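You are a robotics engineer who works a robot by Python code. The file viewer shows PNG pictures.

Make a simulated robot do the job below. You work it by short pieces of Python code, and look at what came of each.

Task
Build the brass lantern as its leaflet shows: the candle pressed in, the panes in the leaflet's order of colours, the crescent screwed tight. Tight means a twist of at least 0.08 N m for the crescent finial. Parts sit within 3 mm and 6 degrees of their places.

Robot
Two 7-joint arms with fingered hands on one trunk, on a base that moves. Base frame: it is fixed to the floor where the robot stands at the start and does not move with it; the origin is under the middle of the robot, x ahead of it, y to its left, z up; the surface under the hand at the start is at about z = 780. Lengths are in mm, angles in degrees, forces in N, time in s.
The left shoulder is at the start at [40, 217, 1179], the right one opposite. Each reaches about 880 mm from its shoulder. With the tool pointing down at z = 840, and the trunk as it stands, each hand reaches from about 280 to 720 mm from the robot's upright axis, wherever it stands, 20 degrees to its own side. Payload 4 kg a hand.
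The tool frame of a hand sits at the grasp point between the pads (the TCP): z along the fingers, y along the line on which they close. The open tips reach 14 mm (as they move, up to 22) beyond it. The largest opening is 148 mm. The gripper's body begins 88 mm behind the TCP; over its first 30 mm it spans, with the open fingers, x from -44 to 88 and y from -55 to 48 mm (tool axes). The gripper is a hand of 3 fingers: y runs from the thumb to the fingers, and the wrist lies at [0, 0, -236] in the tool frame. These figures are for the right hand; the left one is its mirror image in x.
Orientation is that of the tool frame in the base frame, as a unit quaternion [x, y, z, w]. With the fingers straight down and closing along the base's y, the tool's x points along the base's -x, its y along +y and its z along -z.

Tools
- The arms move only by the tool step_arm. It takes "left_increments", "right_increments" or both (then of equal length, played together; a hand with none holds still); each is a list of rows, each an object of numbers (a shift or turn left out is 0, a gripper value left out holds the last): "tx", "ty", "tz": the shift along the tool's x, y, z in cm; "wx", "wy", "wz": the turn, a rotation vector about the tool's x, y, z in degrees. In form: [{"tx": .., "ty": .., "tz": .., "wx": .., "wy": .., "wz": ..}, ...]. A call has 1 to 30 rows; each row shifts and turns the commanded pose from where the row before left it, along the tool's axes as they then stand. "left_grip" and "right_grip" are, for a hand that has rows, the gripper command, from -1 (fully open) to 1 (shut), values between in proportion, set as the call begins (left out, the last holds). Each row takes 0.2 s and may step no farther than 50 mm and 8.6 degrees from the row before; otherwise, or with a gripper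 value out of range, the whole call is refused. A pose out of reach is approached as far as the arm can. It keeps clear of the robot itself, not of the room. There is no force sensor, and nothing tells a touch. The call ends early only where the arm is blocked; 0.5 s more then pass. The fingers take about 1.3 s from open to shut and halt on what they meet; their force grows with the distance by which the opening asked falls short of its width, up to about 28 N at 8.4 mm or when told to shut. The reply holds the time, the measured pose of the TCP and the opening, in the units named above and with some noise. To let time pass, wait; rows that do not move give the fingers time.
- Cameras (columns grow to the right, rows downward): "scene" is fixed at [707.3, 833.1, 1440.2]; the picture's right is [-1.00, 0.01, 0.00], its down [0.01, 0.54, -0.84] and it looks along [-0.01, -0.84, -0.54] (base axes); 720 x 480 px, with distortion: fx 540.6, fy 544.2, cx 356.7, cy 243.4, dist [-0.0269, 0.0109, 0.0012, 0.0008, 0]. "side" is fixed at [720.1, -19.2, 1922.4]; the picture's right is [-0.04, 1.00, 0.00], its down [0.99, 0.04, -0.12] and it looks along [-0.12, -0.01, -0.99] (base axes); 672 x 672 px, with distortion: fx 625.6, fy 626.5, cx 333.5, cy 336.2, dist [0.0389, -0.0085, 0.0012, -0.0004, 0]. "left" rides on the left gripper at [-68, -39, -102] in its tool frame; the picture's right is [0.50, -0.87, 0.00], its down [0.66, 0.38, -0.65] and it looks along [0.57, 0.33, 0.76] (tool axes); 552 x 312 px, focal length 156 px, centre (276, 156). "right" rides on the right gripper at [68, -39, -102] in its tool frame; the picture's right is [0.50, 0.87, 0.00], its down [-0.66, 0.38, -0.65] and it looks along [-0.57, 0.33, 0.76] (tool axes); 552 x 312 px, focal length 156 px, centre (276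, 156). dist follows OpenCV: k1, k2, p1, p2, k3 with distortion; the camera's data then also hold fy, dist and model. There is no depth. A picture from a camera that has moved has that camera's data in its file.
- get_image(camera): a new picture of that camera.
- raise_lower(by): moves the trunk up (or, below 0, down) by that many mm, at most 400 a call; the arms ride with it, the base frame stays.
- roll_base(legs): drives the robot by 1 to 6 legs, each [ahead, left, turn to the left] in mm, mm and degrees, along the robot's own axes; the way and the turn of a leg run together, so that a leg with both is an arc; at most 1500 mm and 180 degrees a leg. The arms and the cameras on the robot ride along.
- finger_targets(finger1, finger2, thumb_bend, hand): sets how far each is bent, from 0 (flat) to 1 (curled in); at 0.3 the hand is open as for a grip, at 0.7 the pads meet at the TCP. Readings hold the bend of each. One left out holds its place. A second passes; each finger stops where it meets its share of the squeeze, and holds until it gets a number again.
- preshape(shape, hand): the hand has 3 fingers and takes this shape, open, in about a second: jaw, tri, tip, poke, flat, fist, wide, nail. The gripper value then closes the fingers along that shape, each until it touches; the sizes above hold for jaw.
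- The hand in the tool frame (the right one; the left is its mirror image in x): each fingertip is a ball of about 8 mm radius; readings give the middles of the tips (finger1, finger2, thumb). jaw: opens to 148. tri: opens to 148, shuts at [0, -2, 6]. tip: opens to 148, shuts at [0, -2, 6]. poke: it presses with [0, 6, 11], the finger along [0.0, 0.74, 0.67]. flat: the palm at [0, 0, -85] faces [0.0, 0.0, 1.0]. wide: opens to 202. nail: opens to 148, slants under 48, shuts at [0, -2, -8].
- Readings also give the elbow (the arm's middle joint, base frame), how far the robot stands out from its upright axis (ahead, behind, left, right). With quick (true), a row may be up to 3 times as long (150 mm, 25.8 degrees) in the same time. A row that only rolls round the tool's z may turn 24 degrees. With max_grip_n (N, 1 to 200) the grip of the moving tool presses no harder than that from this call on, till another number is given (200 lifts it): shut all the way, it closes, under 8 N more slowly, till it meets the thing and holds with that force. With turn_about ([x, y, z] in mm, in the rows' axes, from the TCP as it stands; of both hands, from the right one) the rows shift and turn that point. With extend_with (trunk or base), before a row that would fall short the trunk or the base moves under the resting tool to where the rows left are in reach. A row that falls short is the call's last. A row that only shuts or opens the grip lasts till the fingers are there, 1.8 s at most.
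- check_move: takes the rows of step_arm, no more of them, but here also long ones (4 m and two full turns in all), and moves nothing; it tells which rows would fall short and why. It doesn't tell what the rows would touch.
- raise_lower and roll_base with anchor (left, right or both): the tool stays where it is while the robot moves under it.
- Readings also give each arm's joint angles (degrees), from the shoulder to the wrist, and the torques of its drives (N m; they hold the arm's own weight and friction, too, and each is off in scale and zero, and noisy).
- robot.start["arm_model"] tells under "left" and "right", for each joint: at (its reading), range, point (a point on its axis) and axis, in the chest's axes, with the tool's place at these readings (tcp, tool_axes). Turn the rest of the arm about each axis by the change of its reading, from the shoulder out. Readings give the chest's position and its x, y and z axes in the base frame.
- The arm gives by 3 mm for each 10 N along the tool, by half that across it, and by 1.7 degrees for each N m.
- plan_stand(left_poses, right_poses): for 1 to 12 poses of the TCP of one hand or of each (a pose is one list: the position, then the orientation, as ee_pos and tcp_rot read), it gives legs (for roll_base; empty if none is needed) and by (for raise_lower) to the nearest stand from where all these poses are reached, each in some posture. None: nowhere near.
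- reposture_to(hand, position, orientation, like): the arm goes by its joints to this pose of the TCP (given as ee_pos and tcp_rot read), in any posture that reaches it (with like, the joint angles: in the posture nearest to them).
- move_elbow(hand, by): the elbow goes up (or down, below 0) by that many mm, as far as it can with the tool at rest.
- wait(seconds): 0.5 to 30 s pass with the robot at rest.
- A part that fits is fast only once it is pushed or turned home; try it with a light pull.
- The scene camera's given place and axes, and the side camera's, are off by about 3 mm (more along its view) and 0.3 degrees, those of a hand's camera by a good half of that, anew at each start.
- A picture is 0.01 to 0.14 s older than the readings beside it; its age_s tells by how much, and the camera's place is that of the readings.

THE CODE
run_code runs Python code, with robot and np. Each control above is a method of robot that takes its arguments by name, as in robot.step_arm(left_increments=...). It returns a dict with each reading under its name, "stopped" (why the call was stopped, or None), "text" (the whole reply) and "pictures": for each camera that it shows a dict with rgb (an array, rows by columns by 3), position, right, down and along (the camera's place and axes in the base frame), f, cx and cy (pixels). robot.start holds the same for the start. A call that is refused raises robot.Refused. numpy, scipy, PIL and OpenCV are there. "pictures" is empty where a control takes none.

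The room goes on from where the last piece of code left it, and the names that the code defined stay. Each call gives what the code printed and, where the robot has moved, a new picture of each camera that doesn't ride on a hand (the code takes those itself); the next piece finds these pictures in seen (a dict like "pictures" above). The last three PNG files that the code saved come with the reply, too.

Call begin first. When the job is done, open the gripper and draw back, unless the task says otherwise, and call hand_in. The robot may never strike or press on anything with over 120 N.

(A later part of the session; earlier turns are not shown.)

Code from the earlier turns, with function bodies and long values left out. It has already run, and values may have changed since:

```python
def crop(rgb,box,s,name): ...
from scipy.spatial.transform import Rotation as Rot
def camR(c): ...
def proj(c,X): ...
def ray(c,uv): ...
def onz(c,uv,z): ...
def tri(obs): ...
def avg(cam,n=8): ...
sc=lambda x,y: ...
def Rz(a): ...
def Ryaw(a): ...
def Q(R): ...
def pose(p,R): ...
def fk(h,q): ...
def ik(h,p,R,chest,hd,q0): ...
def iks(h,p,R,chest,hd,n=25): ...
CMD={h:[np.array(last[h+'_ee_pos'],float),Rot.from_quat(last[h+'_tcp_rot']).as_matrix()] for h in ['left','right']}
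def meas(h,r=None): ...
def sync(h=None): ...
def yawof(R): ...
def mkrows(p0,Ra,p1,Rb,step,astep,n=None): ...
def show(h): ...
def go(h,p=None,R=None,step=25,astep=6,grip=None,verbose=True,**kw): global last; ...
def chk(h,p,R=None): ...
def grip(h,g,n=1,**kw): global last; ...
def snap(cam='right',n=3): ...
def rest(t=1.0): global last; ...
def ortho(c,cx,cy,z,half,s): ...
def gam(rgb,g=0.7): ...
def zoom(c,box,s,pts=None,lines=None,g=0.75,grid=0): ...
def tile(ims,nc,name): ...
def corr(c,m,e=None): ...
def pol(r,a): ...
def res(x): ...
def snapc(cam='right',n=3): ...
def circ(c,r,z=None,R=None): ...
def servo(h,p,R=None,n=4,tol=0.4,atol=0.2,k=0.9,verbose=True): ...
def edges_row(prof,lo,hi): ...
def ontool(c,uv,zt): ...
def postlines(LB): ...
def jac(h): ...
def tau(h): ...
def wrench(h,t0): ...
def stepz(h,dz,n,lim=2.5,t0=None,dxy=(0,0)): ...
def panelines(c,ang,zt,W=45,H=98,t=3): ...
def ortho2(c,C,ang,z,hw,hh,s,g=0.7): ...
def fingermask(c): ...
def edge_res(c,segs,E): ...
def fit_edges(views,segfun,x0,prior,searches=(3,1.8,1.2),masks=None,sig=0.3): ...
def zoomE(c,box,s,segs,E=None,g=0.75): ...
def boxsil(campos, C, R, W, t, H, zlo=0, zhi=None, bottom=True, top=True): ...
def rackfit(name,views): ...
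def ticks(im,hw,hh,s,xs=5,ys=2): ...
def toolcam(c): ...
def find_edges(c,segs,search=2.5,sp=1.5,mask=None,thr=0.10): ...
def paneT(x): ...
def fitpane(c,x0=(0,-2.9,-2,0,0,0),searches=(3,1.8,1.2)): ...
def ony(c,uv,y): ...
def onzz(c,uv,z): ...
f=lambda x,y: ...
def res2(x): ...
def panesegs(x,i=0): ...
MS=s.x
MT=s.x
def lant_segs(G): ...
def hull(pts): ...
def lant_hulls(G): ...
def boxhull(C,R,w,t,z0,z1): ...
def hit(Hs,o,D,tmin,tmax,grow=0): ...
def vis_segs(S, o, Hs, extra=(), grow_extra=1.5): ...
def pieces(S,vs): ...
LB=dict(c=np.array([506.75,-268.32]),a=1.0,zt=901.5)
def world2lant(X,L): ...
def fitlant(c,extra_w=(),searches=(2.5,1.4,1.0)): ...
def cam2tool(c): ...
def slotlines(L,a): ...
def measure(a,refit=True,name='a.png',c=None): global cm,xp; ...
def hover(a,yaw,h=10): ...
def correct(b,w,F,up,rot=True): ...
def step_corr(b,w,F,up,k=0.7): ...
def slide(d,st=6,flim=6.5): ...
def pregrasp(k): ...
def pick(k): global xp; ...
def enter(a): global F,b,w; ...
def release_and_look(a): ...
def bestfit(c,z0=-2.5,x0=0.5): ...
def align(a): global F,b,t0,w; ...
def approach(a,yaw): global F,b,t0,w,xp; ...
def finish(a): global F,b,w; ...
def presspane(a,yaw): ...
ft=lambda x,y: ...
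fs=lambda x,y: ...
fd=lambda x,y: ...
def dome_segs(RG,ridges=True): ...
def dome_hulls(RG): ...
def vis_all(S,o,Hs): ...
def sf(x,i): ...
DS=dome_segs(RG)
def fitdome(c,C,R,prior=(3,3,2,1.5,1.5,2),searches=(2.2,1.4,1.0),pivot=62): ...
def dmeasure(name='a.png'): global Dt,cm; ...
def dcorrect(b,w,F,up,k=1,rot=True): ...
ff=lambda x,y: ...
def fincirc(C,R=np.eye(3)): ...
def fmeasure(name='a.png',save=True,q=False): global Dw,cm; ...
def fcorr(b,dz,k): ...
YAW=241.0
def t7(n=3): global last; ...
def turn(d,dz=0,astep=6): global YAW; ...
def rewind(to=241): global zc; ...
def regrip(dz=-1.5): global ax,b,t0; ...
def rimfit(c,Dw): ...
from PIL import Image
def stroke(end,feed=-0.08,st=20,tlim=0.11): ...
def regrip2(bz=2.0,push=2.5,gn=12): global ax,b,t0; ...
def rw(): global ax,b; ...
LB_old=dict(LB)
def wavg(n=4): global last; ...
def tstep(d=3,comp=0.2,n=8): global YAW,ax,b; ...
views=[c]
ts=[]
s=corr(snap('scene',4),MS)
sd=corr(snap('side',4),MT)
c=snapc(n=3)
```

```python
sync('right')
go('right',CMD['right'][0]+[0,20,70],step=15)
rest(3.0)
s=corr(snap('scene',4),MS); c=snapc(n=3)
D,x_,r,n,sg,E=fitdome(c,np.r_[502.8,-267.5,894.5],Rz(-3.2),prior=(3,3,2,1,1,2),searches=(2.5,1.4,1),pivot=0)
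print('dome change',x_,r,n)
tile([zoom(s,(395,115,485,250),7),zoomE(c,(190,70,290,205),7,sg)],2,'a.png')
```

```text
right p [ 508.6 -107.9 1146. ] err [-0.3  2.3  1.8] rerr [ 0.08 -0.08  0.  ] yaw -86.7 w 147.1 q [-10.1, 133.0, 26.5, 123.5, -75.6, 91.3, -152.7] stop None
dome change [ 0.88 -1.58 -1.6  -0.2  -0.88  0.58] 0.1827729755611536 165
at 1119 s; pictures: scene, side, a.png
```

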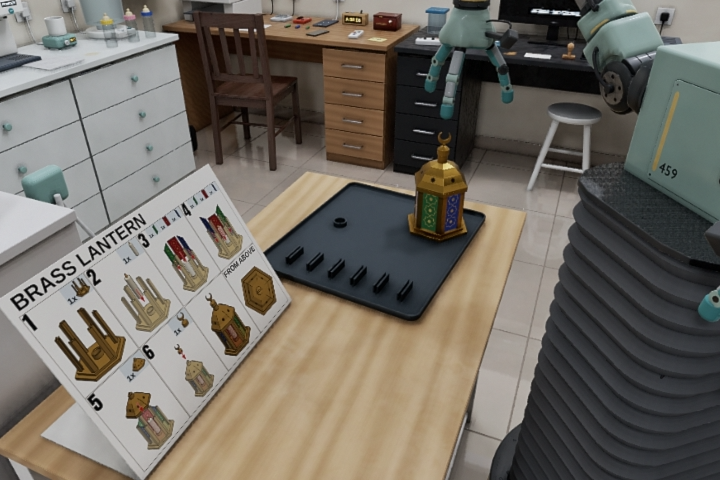

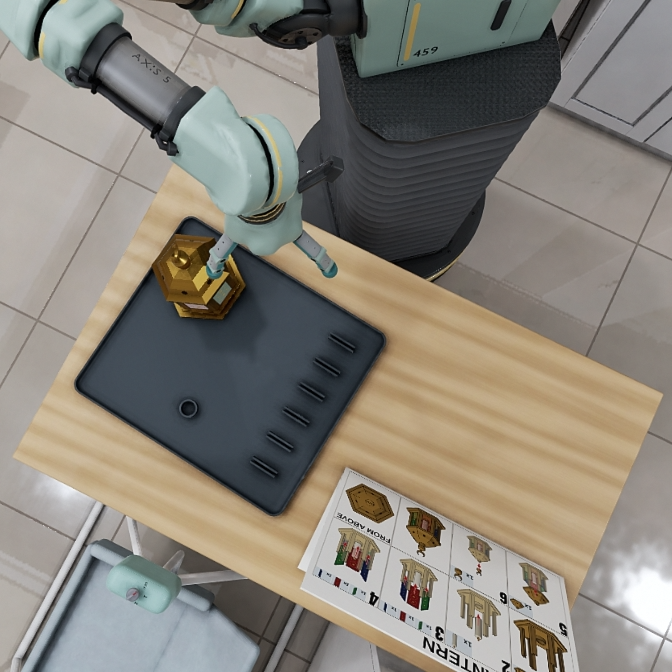

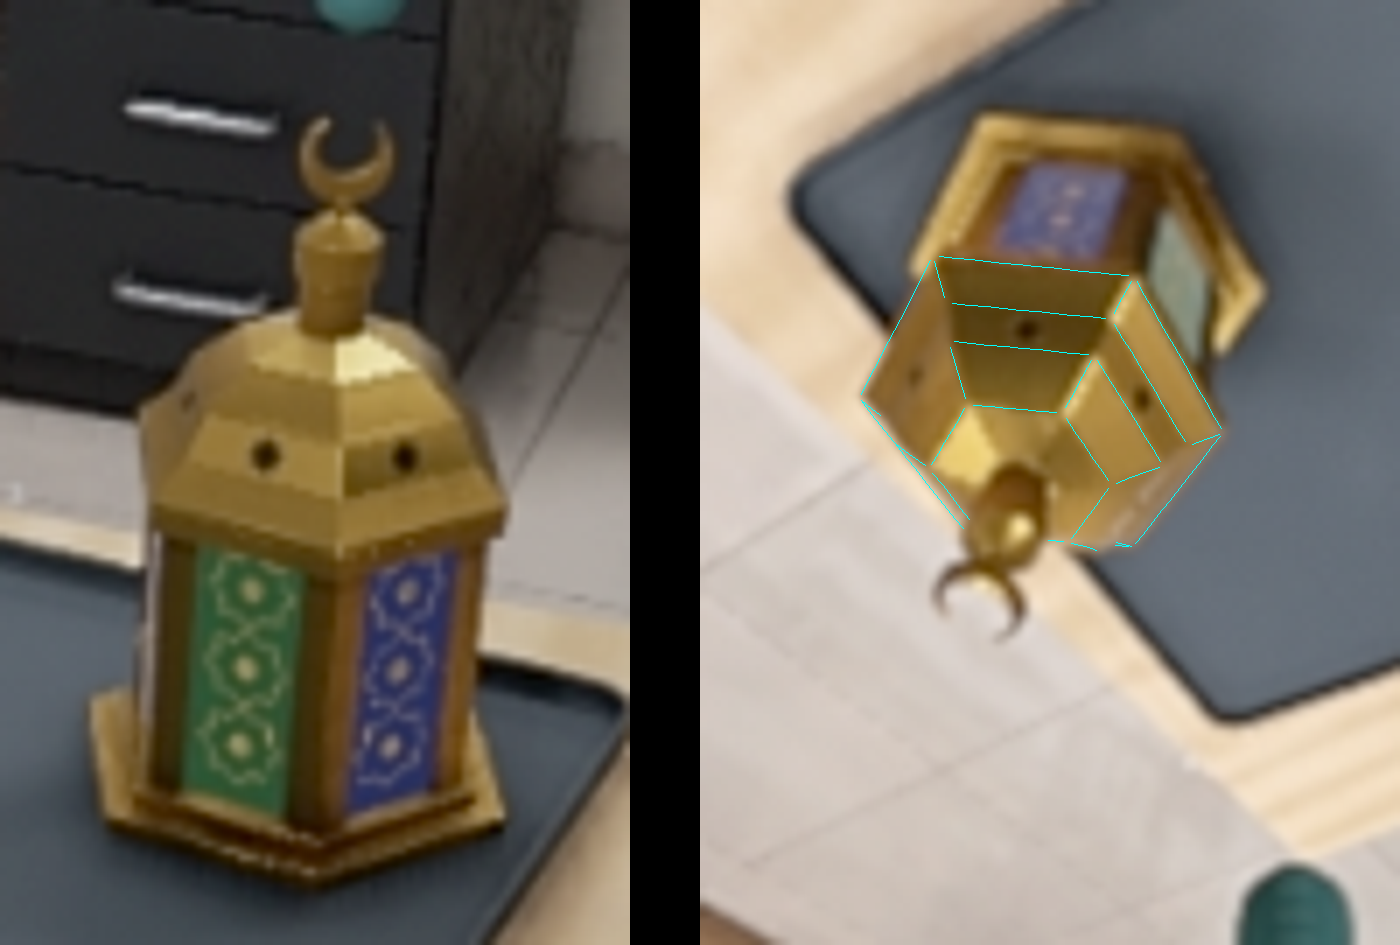

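Request:
hand_in()

```text
Handed in.
```

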